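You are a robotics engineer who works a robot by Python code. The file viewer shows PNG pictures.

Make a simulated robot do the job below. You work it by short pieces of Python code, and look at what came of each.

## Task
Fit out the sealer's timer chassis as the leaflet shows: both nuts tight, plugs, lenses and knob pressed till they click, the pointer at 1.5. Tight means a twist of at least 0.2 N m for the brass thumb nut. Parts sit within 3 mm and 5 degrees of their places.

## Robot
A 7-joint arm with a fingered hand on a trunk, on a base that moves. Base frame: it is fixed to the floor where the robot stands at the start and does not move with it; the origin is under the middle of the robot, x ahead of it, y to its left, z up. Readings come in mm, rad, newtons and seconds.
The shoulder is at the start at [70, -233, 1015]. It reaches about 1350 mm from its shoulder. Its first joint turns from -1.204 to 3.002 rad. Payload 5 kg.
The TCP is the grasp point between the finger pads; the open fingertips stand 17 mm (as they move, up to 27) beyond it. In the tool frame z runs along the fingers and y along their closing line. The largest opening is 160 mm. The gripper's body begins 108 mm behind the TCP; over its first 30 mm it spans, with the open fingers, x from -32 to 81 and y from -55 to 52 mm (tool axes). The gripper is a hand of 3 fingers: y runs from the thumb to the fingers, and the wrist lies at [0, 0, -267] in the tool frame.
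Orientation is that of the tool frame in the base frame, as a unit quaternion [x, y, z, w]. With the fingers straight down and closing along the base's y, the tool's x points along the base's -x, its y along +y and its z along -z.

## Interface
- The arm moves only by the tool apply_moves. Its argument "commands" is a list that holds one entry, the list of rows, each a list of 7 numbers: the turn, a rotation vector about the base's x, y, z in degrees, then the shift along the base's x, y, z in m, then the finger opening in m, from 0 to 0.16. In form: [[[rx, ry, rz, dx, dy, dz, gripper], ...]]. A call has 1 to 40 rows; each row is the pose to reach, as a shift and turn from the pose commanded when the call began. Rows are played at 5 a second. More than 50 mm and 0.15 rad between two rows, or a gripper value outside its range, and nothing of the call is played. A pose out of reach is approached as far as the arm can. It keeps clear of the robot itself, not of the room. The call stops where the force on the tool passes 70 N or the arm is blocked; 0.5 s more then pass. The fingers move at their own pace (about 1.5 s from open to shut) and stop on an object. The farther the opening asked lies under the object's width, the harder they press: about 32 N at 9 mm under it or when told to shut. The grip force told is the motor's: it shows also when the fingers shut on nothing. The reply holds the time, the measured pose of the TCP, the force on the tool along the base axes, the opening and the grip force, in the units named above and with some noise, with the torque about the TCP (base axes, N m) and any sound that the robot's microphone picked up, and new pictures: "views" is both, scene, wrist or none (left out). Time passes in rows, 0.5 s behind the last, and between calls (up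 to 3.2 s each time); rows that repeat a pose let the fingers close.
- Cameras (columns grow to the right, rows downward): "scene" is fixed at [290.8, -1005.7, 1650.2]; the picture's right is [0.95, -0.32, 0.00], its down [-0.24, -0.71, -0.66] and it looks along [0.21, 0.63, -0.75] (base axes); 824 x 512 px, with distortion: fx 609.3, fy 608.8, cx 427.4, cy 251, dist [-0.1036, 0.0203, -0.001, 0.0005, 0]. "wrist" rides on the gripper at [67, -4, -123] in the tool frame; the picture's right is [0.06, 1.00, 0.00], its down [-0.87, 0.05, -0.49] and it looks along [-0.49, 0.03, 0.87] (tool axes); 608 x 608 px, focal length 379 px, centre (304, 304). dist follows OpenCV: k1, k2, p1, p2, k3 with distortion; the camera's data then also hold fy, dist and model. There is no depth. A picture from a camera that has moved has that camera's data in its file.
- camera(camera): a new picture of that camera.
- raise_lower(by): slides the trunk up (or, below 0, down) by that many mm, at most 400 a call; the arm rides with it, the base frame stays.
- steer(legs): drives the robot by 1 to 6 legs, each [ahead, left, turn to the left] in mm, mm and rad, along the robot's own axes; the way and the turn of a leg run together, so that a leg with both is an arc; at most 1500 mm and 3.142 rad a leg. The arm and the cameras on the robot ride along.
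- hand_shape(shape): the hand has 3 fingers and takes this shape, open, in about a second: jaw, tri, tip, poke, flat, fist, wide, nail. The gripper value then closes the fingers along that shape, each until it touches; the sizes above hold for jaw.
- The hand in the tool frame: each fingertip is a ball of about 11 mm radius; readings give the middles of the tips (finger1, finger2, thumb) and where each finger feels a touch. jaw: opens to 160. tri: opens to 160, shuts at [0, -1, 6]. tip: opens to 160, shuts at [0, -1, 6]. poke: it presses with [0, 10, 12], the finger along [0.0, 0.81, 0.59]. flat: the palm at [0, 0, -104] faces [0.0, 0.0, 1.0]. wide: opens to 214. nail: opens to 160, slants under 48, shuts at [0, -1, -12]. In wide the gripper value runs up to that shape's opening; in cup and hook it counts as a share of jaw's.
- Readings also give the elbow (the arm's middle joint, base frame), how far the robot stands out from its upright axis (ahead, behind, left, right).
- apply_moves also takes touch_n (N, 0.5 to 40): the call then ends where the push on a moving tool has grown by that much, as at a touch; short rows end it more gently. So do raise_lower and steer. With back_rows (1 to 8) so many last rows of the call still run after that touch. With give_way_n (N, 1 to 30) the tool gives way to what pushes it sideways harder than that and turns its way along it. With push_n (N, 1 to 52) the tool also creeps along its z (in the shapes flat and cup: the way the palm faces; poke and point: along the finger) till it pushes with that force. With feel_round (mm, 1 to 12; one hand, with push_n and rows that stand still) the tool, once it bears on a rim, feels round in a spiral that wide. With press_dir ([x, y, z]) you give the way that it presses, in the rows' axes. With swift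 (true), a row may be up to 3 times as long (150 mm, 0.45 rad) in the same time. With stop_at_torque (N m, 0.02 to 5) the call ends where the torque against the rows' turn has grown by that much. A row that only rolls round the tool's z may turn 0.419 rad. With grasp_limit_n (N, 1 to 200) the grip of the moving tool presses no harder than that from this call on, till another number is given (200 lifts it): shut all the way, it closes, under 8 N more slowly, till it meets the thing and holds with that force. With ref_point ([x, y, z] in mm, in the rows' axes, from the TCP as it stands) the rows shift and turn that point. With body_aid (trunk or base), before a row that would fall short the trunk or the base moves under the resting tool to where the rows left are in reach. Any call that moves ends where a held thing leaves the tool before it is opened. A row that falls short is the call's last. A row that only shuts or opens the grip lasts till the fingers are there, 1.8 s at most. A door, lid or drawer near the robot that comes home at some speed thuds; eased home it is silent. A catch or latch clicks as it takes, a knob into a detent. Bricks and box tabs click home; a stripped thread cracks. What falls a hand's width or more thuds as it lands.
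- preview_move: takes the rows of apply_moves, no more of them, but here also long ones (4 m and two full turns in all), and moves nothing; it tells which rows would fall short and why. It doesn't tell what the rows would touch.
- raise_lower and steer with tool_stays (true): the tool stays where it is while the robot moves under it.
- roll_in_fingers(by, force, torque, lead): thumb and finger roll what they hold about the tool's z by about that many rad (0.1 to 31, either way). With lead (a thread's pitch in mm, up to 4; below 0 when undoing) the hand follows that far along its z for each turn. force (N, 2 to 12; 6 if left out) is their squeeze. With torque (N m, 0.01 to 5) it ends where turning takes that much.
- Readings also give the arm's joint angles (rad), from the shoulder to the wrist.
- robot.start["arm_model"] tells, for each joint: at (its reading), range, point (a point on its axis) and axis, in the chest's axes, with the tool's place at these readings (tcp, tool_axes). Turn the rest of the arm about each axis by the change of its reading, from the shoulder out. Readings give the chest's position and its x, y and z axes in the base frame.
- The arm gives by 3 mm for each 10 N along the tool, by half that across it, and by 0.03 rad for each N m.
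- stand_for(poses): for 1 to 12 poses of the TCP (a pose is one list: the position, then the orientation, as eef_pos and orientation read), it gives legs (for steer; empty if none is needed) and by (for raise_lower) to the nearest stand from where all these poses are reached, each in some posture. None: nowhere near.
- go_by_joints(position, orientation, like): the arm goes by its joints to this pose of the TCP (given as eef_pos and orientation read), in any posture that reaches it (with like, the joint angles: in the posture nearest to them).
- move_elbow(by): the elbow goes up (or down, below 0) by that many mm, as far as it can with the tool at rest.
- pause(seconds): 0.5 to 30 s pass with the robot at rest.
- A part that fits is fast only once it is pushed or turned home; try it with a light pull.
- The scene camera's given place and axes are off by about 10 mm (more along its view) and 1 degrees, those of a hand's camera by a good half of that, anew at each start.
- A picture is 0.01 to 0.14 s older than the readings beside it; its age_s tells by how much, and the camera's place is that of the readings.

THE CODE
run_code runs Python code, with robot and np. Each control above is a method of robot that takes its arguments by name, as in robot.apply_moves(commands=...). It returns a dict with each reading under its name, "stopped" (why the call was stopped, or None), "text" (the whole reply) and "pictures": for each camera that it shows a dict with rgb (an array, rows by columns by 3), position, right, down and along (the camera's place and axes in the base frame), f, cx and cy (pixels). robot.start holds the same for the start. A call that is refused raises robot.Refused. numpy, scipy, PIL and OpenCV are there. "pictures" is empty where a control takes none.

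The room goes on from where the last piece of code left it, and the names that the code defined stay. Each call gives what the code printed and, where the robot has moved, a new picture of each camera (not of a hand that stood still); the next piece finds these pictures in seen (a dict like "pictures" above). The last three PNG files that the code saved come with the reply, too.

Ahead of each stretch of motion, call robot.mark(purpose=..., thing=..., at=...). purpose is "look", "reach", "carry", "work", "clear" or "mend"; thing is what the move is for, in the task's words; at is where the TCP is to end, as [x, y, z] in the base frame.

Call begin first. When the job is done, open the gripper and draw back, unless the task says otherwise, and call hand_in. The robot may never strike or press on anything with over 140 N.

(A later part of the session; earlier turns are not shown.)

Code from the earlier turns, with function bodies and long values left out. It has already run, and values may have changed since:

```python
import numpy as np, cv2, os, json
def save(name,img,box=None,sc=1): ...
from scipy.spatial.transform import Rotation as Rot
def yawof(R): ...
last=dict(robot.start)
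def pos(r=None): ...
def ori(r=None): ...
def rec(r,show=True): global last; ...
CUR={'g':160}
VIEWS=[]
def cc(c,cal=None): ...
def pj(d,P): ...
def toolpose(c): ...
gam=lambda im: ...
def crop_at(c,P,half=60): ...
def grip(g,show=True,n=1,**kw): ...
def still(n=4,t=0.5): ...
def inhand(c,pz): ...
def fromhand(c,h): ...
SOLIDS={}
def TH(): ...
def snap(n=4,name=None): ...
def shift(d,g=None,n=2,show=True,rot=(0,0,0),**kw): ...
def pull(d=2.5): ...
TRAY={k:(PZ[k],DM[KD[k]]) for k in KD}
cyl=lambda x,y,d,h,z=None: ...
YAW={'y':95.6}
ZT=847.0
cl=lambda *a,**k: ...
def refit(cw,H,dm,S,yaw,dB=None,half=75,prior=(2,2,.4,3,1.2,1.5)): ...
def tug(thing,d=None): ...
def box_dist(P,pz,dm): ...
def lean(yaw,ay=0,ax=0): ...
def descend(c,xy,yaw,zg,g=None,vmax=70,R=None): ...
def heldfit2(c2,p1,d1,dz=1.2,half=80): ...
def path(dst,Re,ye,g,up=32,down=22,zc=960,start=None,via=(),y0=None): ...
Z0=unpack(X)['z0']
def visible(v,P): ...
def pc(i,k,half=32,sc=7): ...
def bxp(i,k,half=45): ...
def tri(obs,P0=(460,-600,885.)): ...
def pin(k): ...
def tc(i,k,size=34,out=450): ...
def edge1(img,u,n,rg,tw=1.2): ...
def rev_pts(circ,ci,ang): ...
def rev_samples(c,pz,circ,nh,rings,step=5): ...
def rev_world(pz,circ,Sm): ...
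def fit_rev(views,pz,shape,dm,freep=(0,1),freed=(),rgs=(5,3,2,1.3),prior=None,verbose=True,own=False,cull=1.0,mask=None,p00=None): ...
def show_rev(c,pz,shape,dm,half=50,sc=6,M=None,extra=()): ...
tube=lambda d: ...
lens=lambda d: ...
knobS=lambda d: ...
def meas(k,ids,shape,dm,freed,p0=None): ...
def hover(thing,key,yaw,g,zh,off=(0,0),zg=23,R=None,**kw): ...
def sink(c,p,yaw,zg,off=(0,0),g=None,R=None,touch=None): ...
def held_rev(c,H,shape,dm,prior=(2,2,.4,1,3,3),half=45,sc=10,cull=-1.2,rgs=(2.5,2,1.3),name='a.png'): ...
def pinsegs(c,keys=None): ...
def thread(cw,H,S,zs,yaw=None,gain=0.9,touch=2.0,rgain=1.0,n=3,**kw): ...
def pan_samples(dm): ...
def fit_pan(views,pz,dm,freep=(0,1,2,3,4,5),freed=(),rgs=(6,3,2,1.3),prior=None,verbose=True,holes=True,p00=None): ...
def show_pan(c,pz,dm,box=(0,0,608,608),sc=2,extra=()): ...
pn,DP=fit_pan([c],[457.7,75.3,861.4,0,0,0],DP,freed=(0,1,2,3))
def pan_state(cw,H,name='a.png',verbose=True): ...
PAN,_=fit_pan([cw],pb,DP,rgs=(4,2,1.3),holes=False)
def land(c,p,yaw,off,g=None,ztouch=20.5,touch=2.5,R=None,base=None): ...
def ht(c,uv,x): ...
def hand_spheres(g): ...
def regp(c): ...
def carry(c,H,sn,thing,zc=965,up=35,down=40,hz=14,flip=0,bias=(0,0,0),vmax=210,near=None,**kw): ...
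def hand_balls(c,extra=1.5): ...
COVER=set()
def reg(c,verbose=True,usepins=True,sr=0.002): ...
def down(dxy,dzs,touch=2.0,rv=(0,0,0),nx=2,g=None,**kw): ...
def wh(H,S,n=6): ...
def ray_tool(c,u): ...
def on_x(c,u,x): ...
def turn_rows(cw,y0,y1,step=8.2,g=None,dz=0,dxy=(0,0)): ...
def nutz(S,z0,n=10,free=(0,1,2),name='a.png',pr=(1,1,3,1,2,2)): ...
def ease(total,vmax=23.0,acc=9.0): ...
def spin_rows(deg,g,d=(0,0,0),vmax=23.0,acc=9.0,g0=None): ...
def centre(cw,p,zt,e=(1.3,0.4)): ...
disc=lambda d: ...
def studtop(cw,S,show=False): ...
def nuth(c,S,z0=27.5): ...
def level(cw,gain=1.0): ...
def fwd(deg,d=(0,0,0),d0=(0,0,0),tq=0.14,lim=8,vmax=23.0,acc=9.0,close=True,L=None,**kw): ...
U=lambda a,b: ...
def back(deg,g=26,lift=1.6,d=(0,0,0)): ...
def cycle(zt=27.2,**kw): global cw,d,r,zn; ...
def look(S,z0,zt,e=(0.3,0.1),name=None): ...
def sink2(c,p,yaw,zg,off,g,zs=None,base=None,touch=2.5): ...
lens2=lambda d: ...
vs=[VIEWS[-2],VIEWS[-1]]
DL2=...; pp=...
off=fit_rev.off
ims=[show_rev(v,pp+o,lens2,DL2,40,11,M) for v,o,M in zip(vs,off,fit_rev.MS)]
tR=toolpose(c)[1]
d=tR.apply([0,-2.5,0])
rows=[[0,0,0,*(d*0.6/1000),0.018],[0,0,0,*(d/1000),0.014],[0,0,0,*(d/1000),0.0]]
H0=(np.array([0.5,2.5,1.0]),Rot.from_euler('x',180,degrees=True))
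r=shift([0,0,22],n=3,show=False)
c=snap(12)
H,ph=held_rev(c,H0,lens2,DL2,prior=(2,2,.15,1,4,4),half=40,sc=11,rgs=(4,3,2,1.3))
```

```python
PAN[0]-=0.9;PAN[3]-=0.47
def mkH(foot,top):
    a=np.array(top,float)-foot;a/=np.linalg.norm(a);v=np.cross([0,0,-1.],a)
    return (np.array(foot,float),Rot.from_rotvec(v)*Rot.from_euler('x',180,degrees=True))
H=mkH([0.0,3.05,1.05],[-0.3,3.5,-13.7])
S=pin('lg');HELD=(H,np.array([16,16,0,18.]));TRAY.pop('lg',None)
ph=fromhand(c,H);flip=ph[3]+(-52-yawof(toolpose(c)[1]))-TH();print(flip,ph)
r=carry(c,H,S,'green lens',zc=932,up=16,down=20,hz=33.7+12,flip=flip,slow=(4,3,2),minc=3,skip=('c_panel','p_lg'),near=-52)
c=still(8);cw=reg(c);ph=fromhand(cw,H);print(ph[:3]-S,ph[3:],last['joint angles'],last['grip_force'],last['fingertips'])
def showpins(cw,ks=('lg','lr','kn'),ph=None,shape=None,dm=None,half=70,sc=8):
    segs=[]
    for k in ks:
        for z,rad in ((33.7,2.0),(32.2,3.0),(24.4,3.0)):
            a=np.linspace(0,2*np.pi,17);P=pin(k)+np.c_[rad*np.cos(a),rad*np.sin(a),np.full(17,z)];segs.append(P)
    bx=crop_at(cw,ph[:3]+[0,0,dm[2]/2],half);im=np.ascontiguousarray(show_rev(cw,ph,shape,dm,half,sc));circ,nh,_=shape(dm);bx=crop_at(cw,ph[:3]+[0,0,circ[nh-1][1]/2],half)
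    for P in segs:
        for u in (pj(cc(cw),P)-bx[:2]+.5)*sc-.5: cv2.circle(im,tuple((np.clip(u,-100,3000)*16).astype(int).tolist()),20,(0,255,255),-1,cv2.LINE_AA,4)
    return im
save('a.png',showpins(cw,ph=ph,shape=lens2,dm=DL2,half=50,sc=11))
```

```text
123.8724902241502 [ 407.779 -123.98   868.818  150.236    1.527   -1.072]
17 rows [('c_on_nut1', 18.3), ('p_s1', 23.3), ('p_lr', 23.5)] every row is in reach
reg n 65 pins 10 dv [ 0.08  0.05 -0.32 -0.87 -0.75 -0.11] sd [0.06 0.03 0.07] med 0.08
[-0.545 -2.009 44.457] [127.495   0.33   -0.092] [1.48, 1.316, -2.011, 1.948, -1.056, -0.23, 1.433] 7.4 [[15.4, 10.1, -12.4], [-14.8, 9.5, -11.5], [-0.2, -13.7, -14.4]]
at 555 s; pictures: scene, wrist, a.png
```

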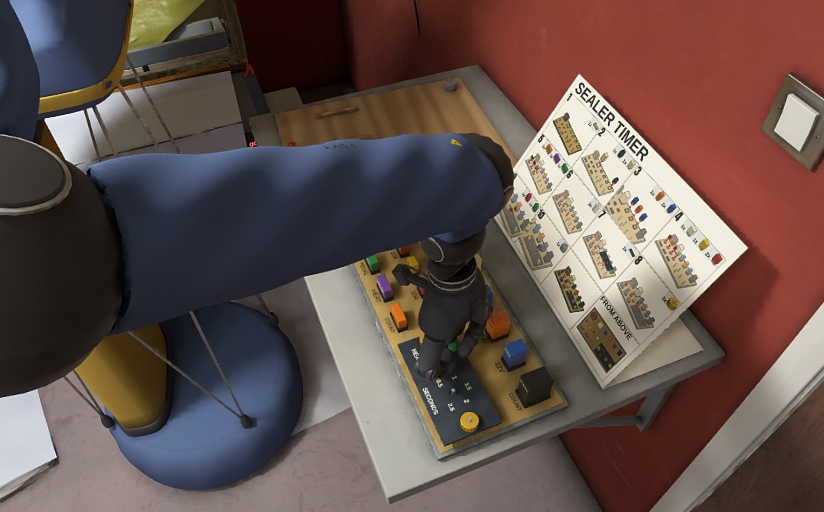

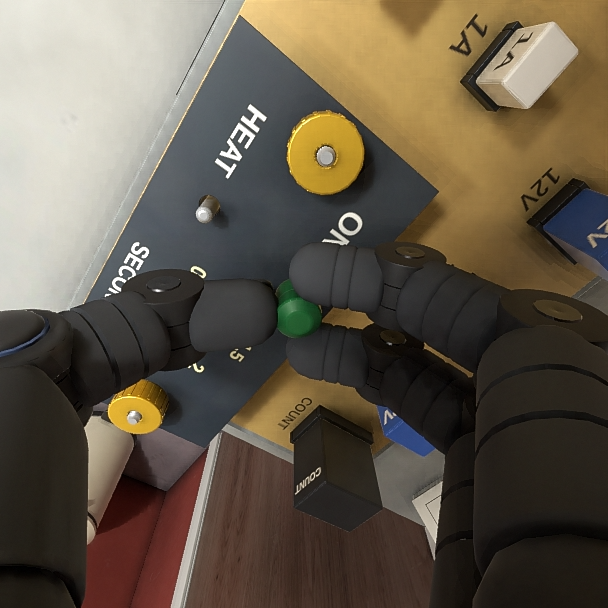

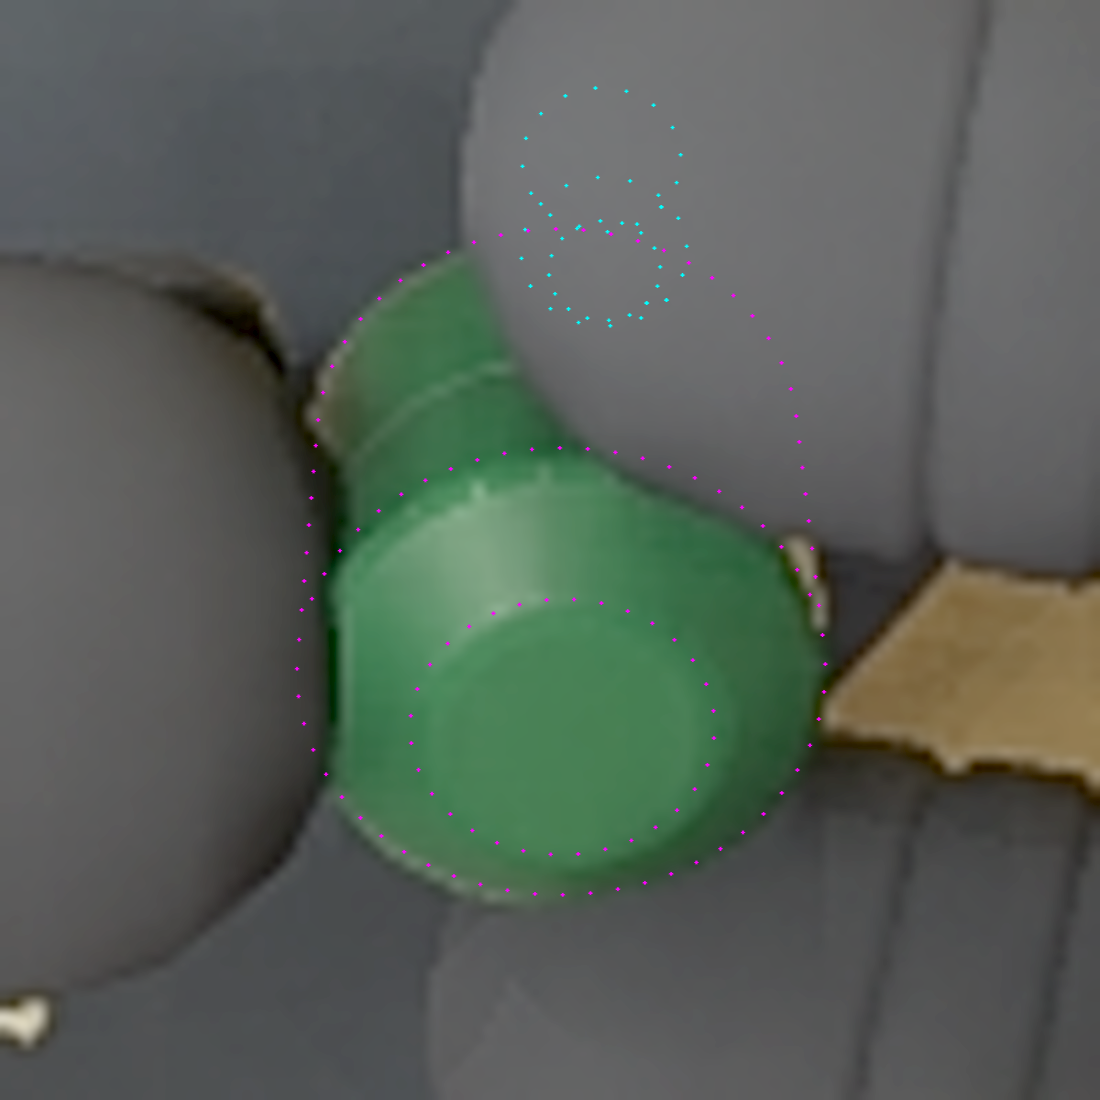

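```python
print('stud check',studtop(cw,pin('s1'))[0]-pin('s1'))
H=mkH([-0.1,3.0,0.9],[-0.5,3.55,-13.85]);ph=fromhand(cw,H);e=S-ph[:3];print(e)
r=down(e[:2]*0.85,[1.5,3.8,6.2,8,9],touch=2.0,nx=3)
cw,ph=wh(H,S)
save('a.png',showpins(cw,ph=ph,shape=lens2,dm=DL2,half=50,sc=11))
```

```text
stud check [-1.721  0.523 40.   ]
[  0.529   2.119 -44.608]
down: [0.0, 0.2, 0.3] [0.02, -0.01, 0.02] None None 3.2 6.9 [471.8, -567.8, 888.7]
   off [-1.57 -0.34 34.73] tilt [ 0.7 -0.5] | cam [ 470.65 -568.66  888.27] rd [ 471.8 -567.8  888.7] tool tilt [1.8 0. ]
at 557 s; pictures: scene, wrist, a.png
```

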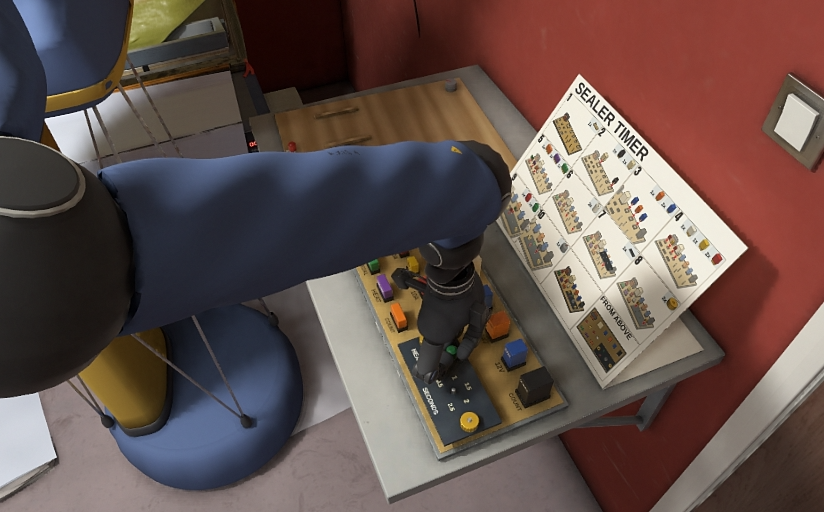

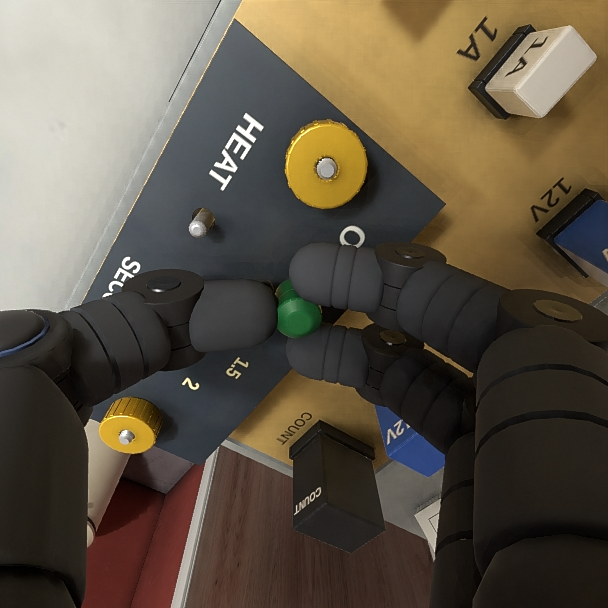

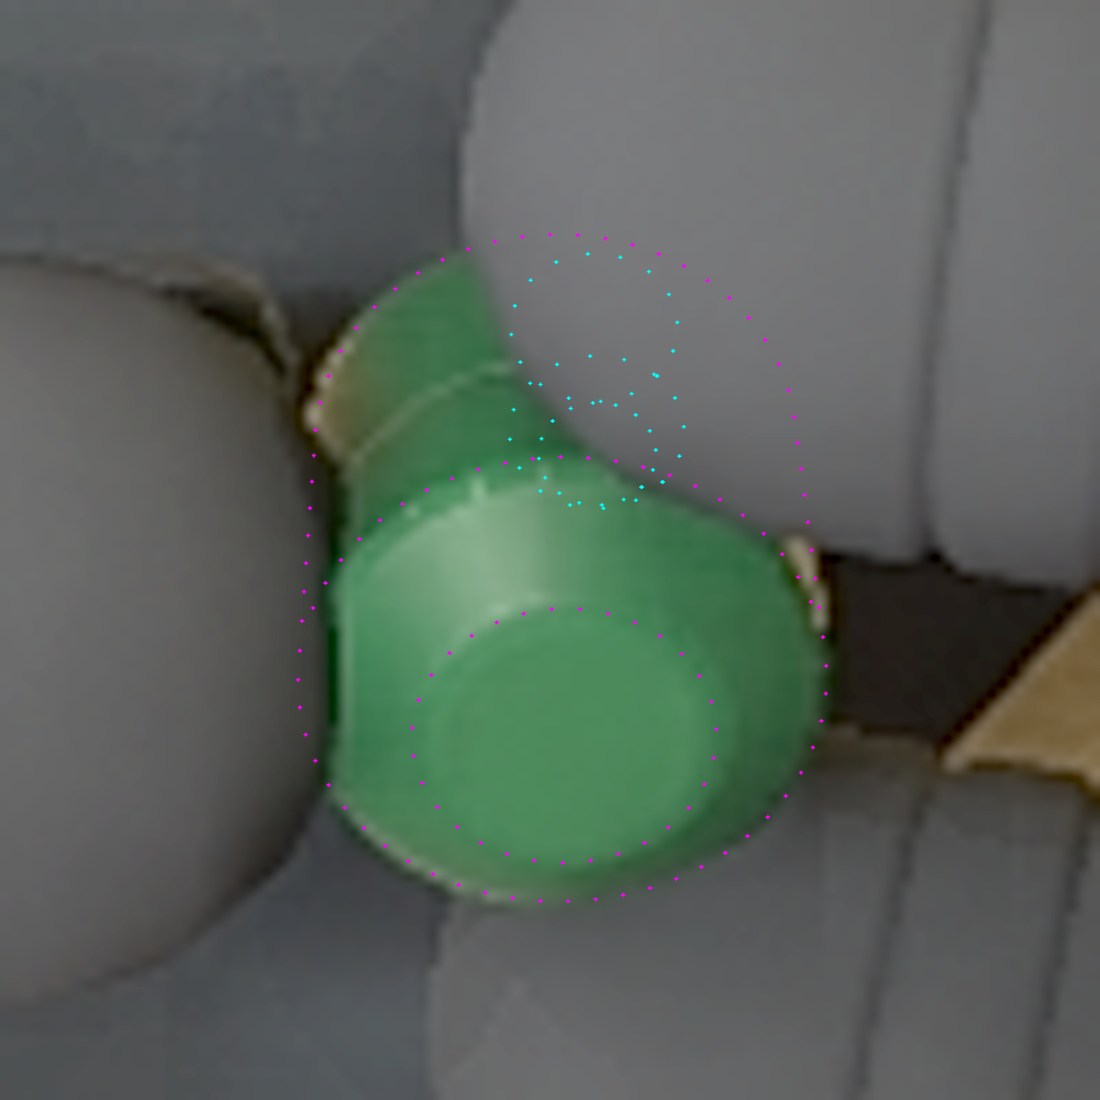

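```python
def pinview(cw,k,h=33.7,half=22,sc=16,base=24.4):
    bx=crop_at(cw,pin(k)+[0,0,h-2],half);im=np.ascontiguousarray(gam(cv2.resize(cw['rgb'][bx[1]:bx[3],bx[0]:bx[2]],None,fx=sc,fy=sc,interpolation=cv2.INTER_CUBIC)))
    for z,rad in ((h,2.0),(h-1.5,3.0),(base,3.0)):
        a=np.linspace(0,2*np.pi,25);P=pin(k)+np.c_[rad*np.cos(a),rad*np.sin(a),np.full(25,z)]
        for u in (pj(cc(cw),P)-bx[:2]+.5)*sc-.5: cv2.circle(im,tuple((u*16).astype(int).tolist()),24,(255,0,255),-1,cv2.LINE_AA,4)
    return im
save('a.png',np.hstack([pinview(cw,'lr'),pinview(cw,'s1',40,base=36.2),pinview(cw,'s2',40,base=36.2)]))
```

```text
at 557 s; pictures: none, as the robot has not moved
```

```python
im=np.hstack([pinview(cw,'lr'),pinview(cw,'s1',40,base=36.2),pinview(cw,'s2',40,base=36.2)]);print(im.shape)
save('c.png',cv2.resize(im,None,fx=0.85,fy=0.85,interpolation=cv2.INTER_AREA))
```

```text
(704, 2112, 3)
at 557 s; pictures: c.png
```

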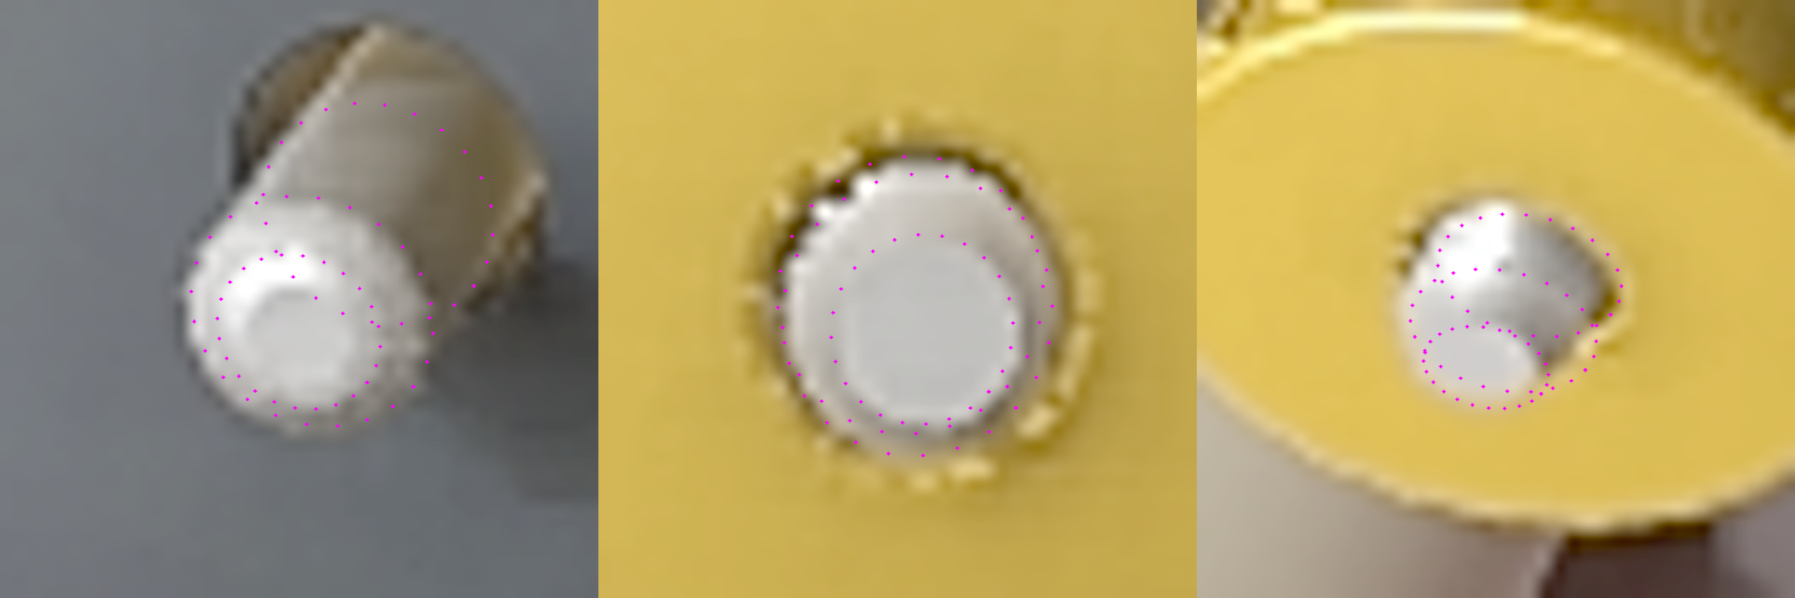

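```python
r=down((1.4,0.3),[0,0.5,1.5,3,4.8,6.6,8.2,9.5,10.6],touch=3.0,nx=2)
cw,ph=wh(H,S)
save('a.png',showpins(cw,ph=ph,shape=lens2,dm=DL2,half=50,sc=11))
```

```text
down: [-0.1, 0.7, 1.3] [0.02, 0.03, 0.03] None stopped in row 7: the force on the tool changed by as much as was asked; the commanded pose now lies on the row's line, as far along as the tool got 3.7 6.6 [475.0, -566.0, 887.2]
   off [ 2.19  1.48 32.34] tilt [ 0.7 -0.4] | cam [ 474.41 -566.84  885.88] rd [ 475.  -566.   887.2] tool tilt [1.9 0. ]
at 559 s; pictures: scene, wrist, a.png
```

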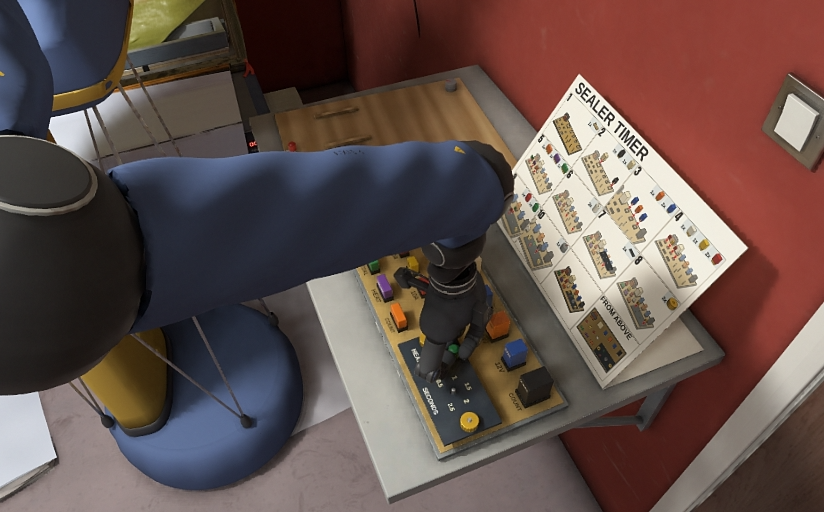

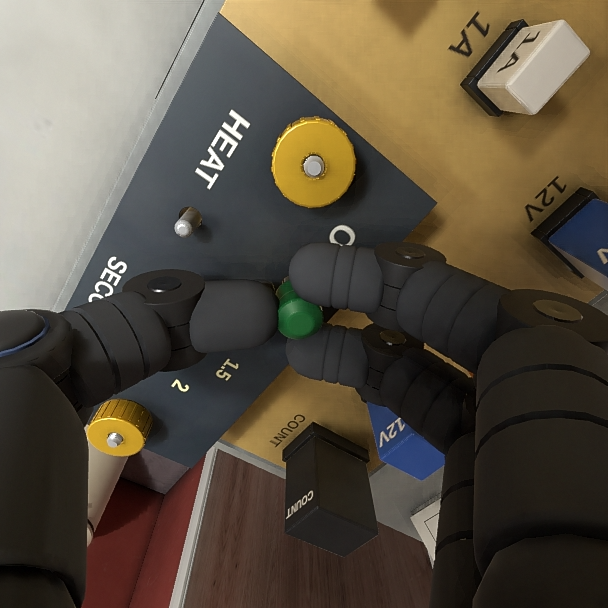

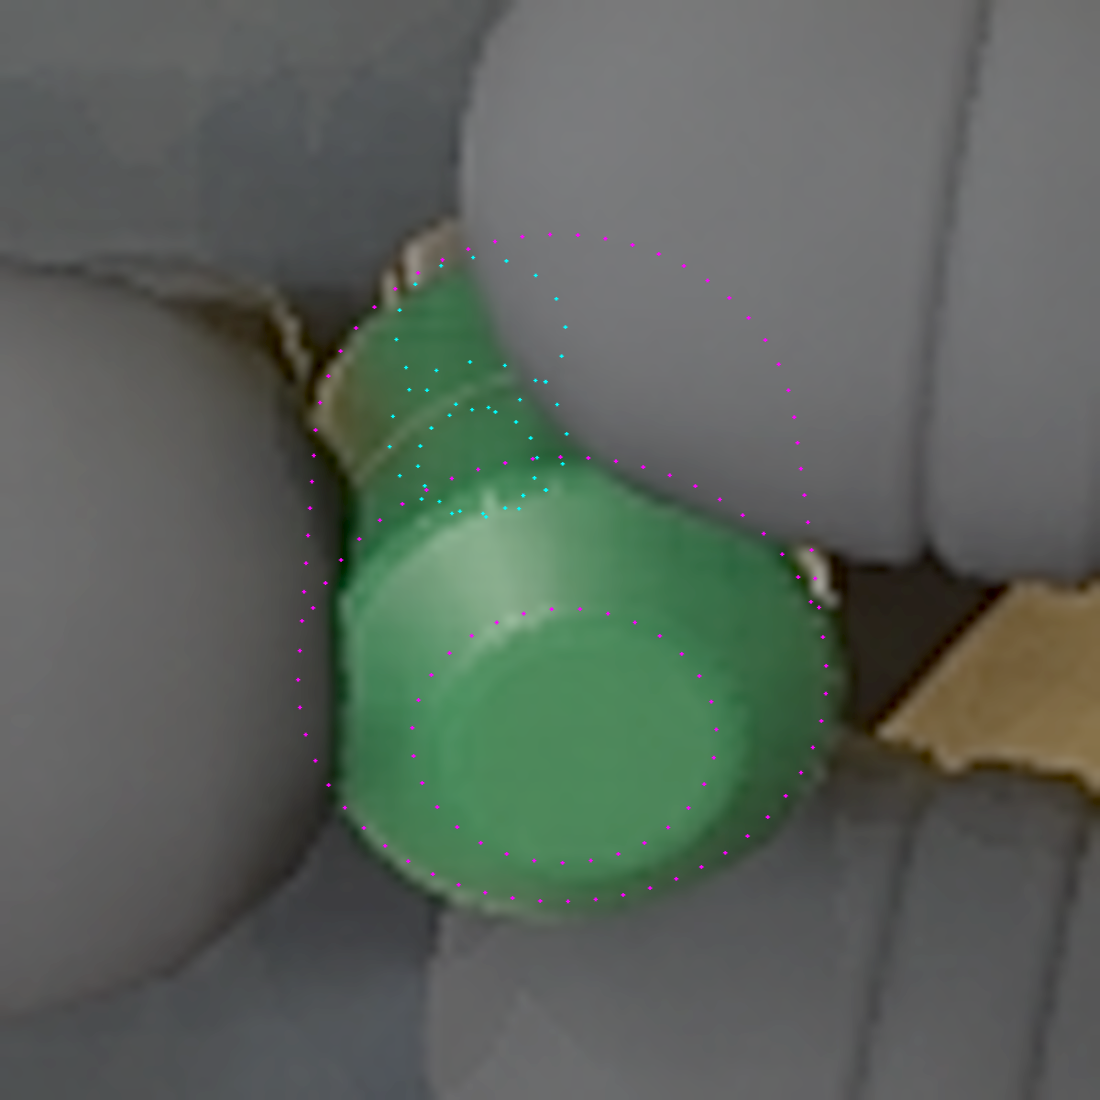

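```python
H=mkH([-0.15,3.25,0.3],[-0.55,3.95,-14.45]);ph=fromhand(cw,H);e=S-ph[:3];print(e)
rows=[[0,0,0,*(e[:2]*s*0.85/1000),z/1000,0.0] for s,z in ((0.2,1.0),(0.7,1.4),(1,1.4),(1,1.2))]
r=robot.apply_moves(commands=[[[float(v) for v in rw] for rw in rows]]);rec(r,False);print(r['contact_force'])
cw,ph=wh(H,S)
save('a.png',showpins(cw,ph=ph,shape=lens2,dm=DL2,half=50,sc=11))
```

```text
[ -2.4    -1.59  -32.948]
[-1.3, 0.1, -0.4]
   off [-0.54 -0.27 33.94] tilt [ 1.3 -0.5] | cam [ 471.47 -568.7   886.88] rd [ 471.5 -568.3  886.9] tool tilt [1.8 0. ]
at 560 s; pictures: scene, wrist, a.png
```

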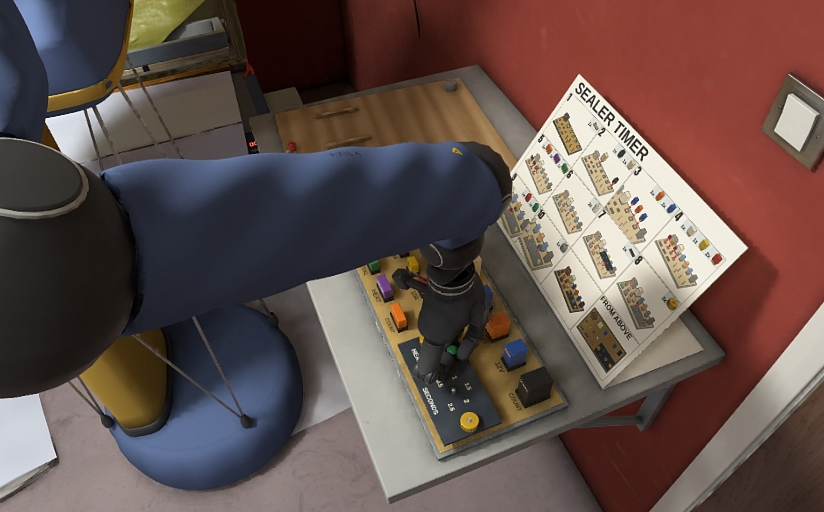

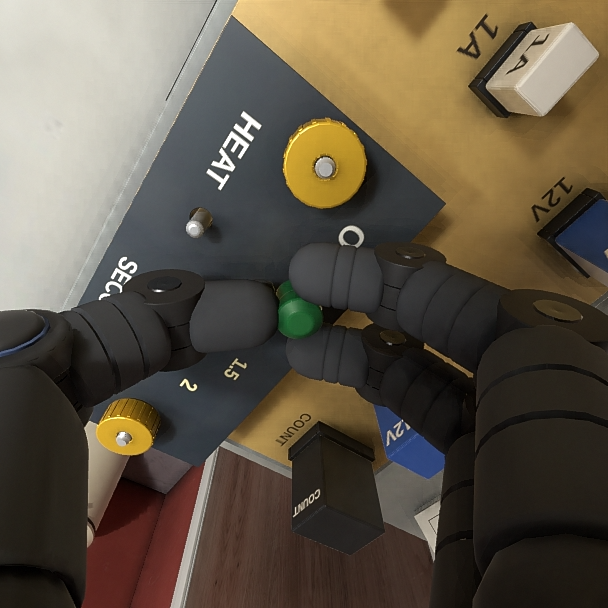

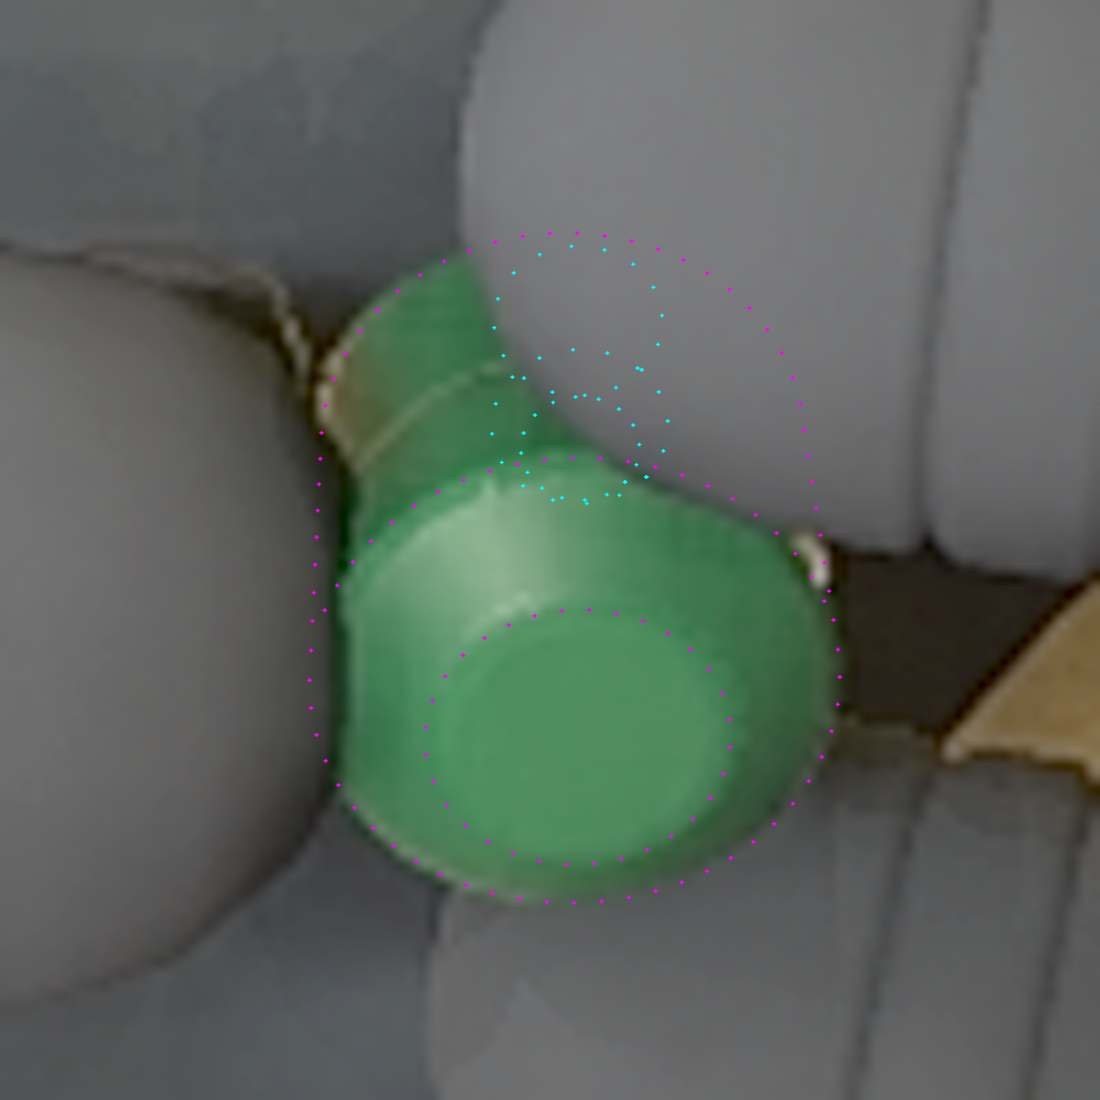

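```python
r=down((0,0),[1,2.3,3.8,5.4,7,8.4,9.6,10.6],touch=3.5,nx=2)
cw,ph=wh(H,S)
save('a.png',showpins(cw,ph=ph,shape=lens2,dm=DL2,half=50,sc=11))
```

```text
down: [1.8, -0.5, -1.1] [0.03, 0.01, -0.03] snap stopped in row 8: the force on the tool changed by as much as was asked; the commanded pose now lies on the row's line, as far along as the tool got 3.4 7.1 [473.4, -568.7, 877.6]
   off [ 0.43 -0.59 24.48] tilt [ 1.3 -0.4] | cam [ 472.43 -569.01  877.41] rd [ 473.4 -568.7  877.6] tool tilt [1.8 0. ]
at 562 s; pictures: scene, wrist, a.png
```

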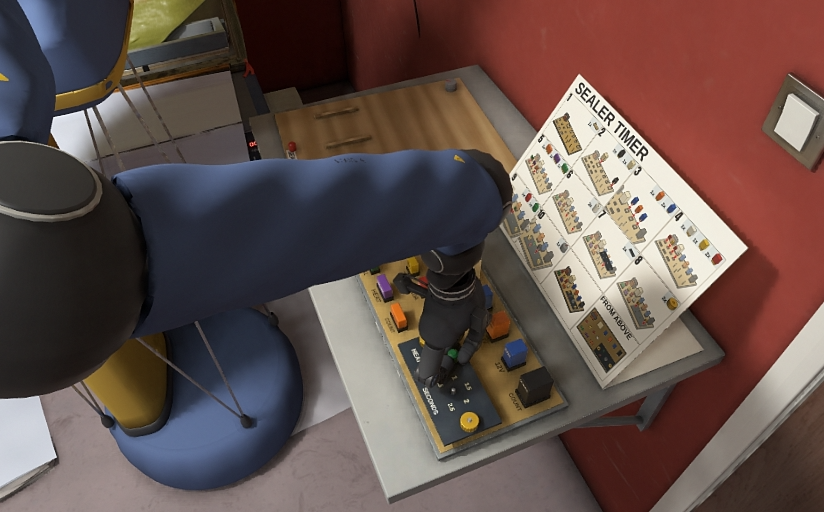

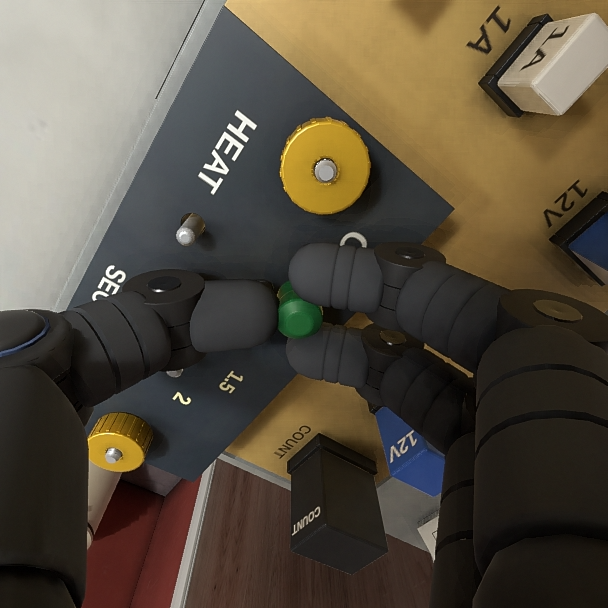

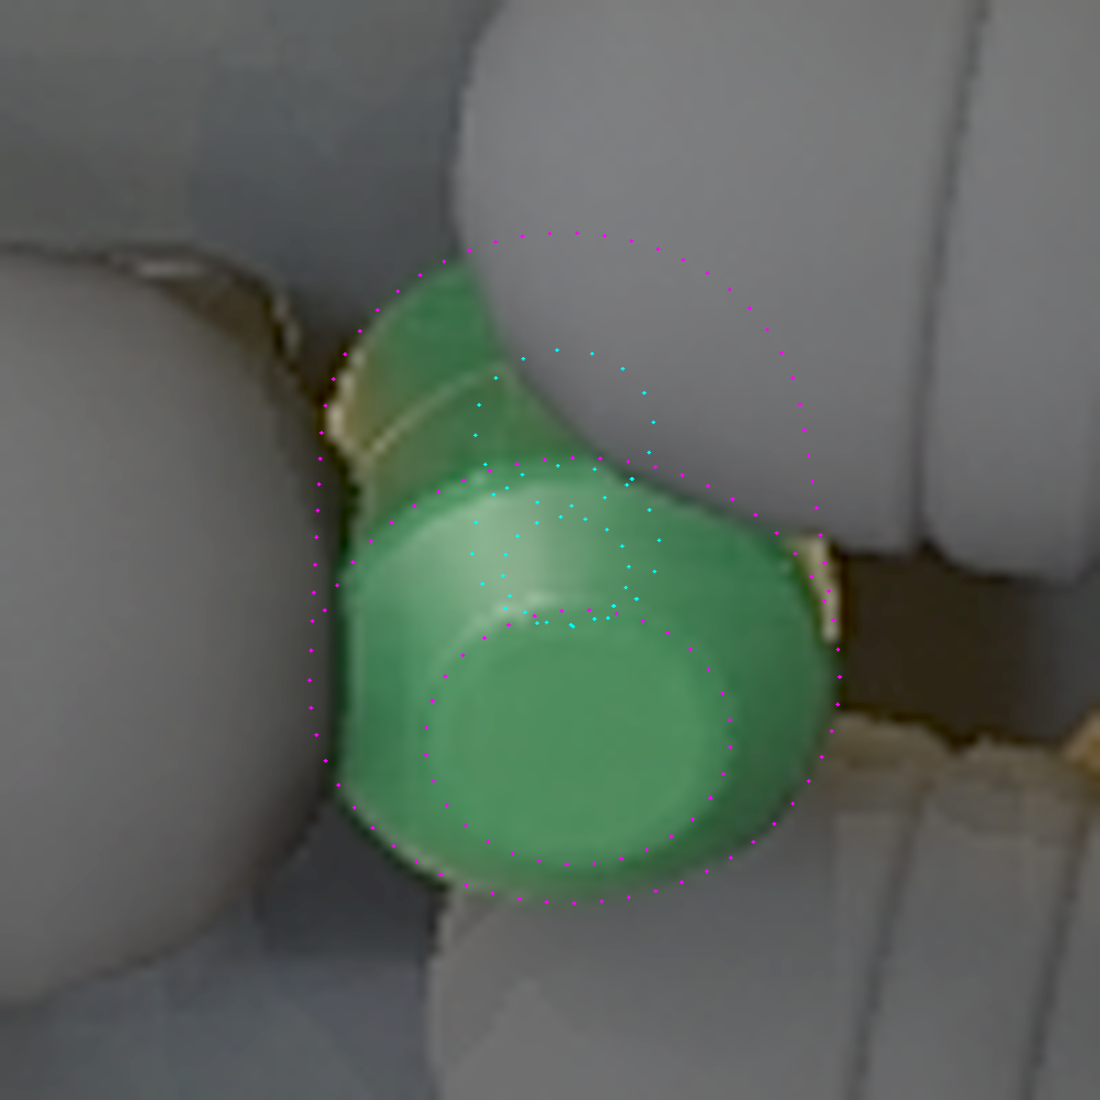

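```python
robot.mark(purpose='work',thing='try the green lens with a light pull',at=[float(v) for v in pos()+[0,0,1.5]])
r=pull(1.6);cw,ph=wh(H,S)
save('a.png',showpins(cw,ph=np.r_[S+[0,0,24.4],0,0,0],shape=lens2,dm=DL2,half=50,sc=11))
```

```text
pull: force [-0.23, -0.9, -2.71] [-0.1, -1.1, -2.3] dz 0.4 None None
   off [ 0.57 -0.56 24.87] tilt [ 1.2 -0.4] | cam [ 472.57 -568.99  877.81] rd [ 473.6 -568.7  878. ] tool tilt [1.8 0. ]
at 563 s; pictures: scene, wrist, a.png
```

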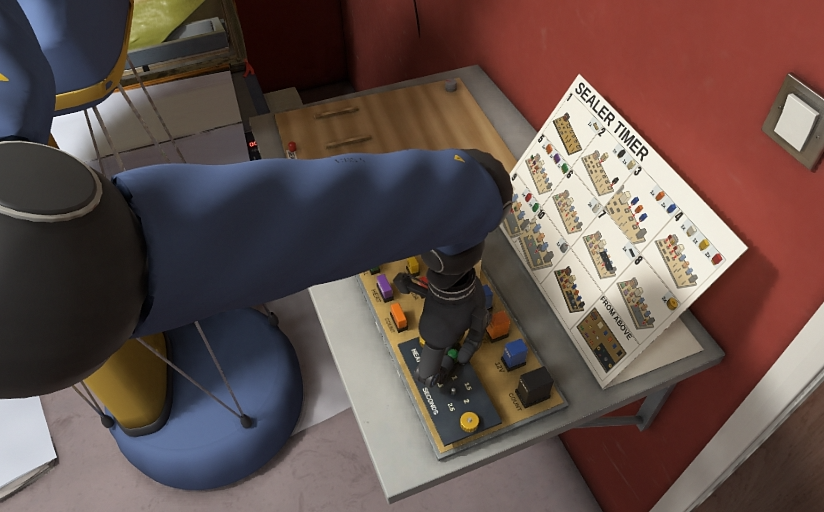

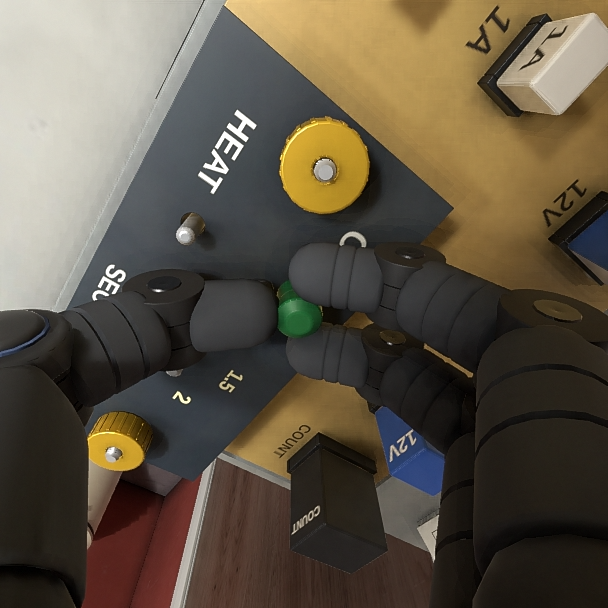

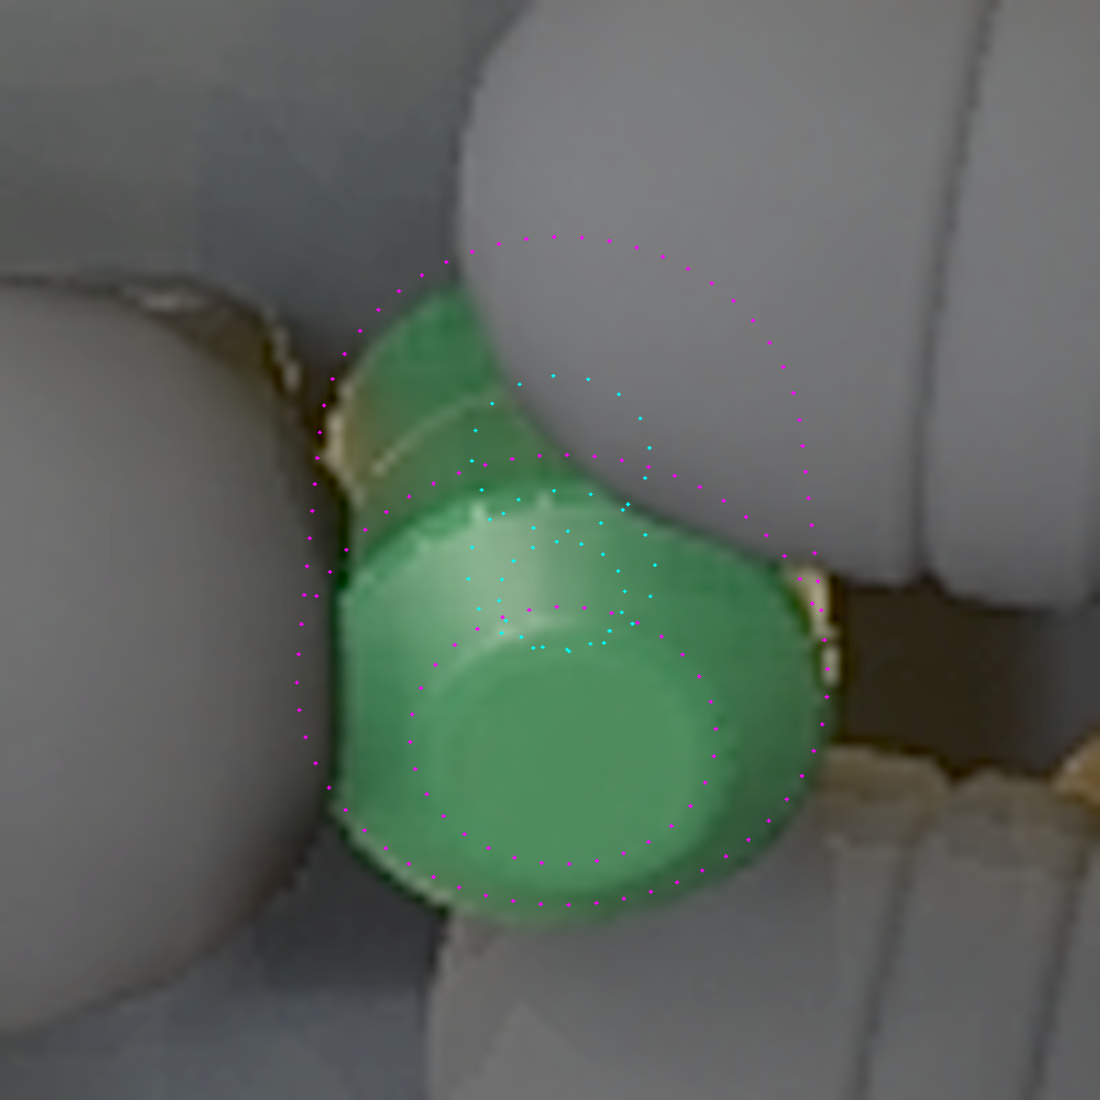

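```python
HELD=None;COVER.add('lg');SOLIDS['on_lg']=cyl(S[0],S[1],16.2,19,Z0+24.4)
robot.mark(purpose='clear',thing='green lens',at=[float(v) for v in pos()+[0,0,30]])
r=grip(22,show=False);print(r['contact_force'],r['torque'],r.get('touch'),r.get('heard'))
c=snap(6);cw=reg(c);p,_=fit_rev([cw],np.r_[S+[0,0,25.5],0,0,0],lens2,DL2,freep=(0,1,2,4,5),rgs=(3,2,1.3),prior=[.25,.25,2,1,3,3],cull=-1);print(p[:3]-S)
save('b.png',show_rev(cw,p,lens2,DL2,40,11,fit_rev.MS[0]))
YAW['y']=yawof(ori())
c=hover('red lens','lr',58,28,28,off=(0.3,2.7),zg=1,up=30,down=22,zc=932,skip=('c_on_lg','c_panel','p_lg','t_lr','p_kn','p_lr','c_on_nut1','p_s1'),minc=3)
p,_=fit_rev([c],TRAY['lr'][0],lens2,DL2,freep=(0,1),rgs=(8,5,3,2,1.3))
save('a.png',show_rev(c,p,lens2,DL2,45,10,fit_rev.MS[0]))
```

```text
[0.3, 0.2, 0.3] [0.0, -0.01, -0.01] None None
reg n 81 pins 26 dv [ 0.03 -0.02 -0.3  -0.17 -0.38 -1.04] sd [0.02 0.02 0.06] med 0.09
pose [ 475.19 -566.71  877.63    0.      0.87    0.32] dims  n 51 med 0.14 sd [0.09 0.1  0.21 0.25 0.24] 
[ 0.51  -0.138 24.909]
22 rows [('c_V24', 18.9), ('c_sp1', 27.5), ('c_V2', 29.7)] every row is in reach
[340.228  37.795 874.381] [1.426, 0.119, -2.121, 2.182, -1.171, -0.435, 0.942]
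pose [339.59  38.15 847.     0.     0.     0.  ] dims  n 52 med 0.24 sd [0.04 0.04]
at 569 s; pictures: scene, wrist, b.png, a.png
```

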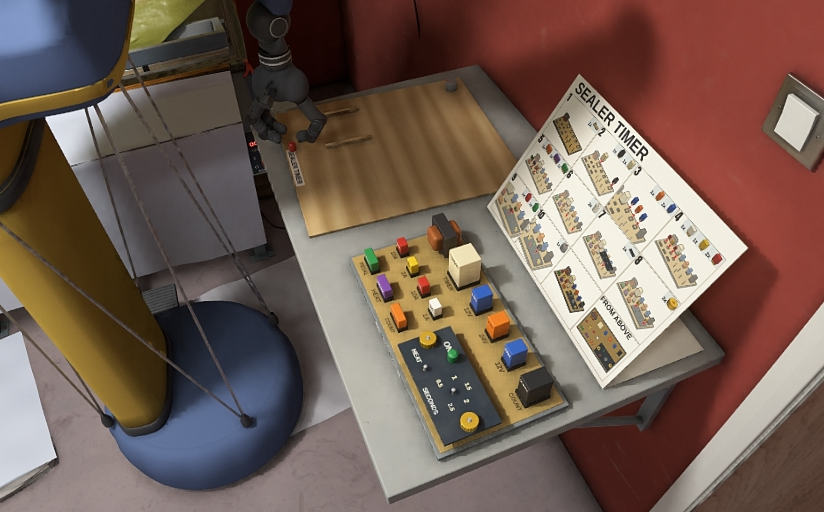

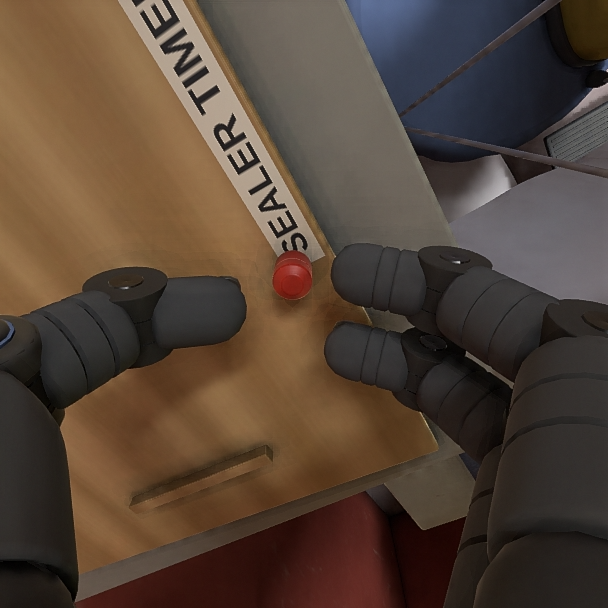

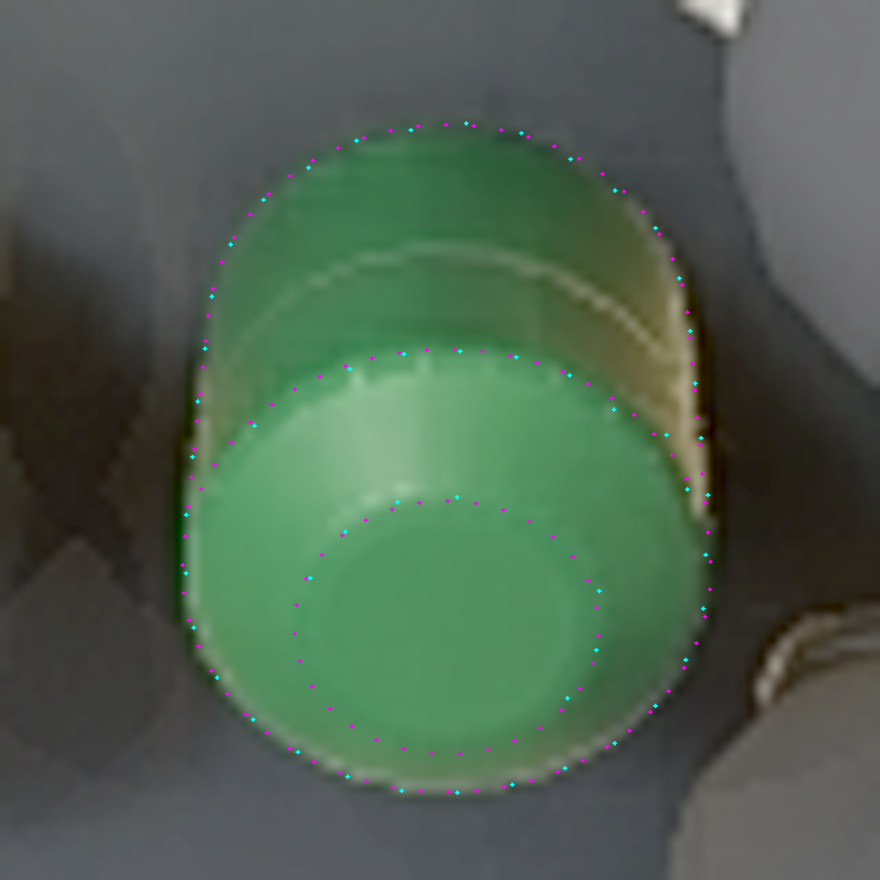

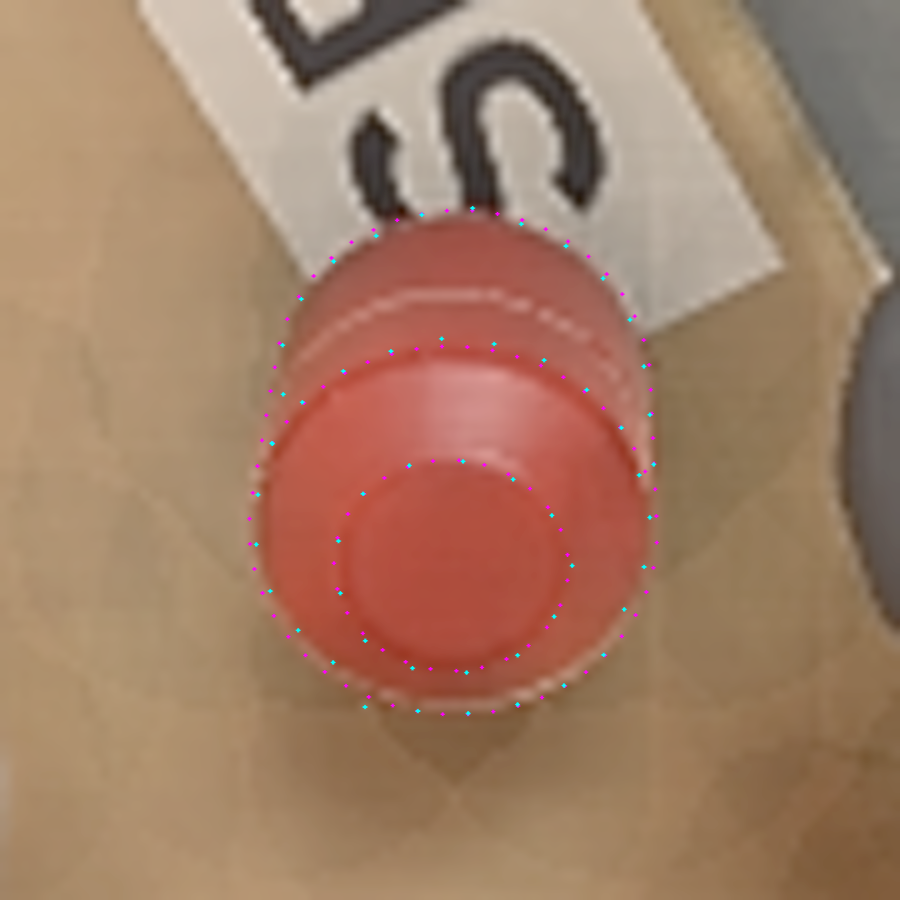

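```python
c=sink2(c,p,58,0.6,(0.2,2.9),19)
p2,_=fit_rev([c],p,lens2,DL2,freep=(0,1),rgs=(5,3,2,1.3));h=inhand(c,p2)[0];print(h,toolpose(c)[0],pos())
save('a.png',show_rev(c,p2,lens2,DL2,45,10,fit_rev.MS[0]))
```

```text
sink: 8 [0.3, 1.0, 0.0] None None [[14.3, 20.4, -12.2], [-15.6, 19.9, -12.2], [0.3, -21.1, -13.4]]
pose [340.41  38.54 847.     0.     0.     0.  ] dims  n 54 med 0.27 sd [0.03 0.03] 
[0.431 2.736 2.086] [342.977  37.457 849.071] [344.4  37.1 848.2]
at 572 s; pictures: scene, wrist, a.png
```

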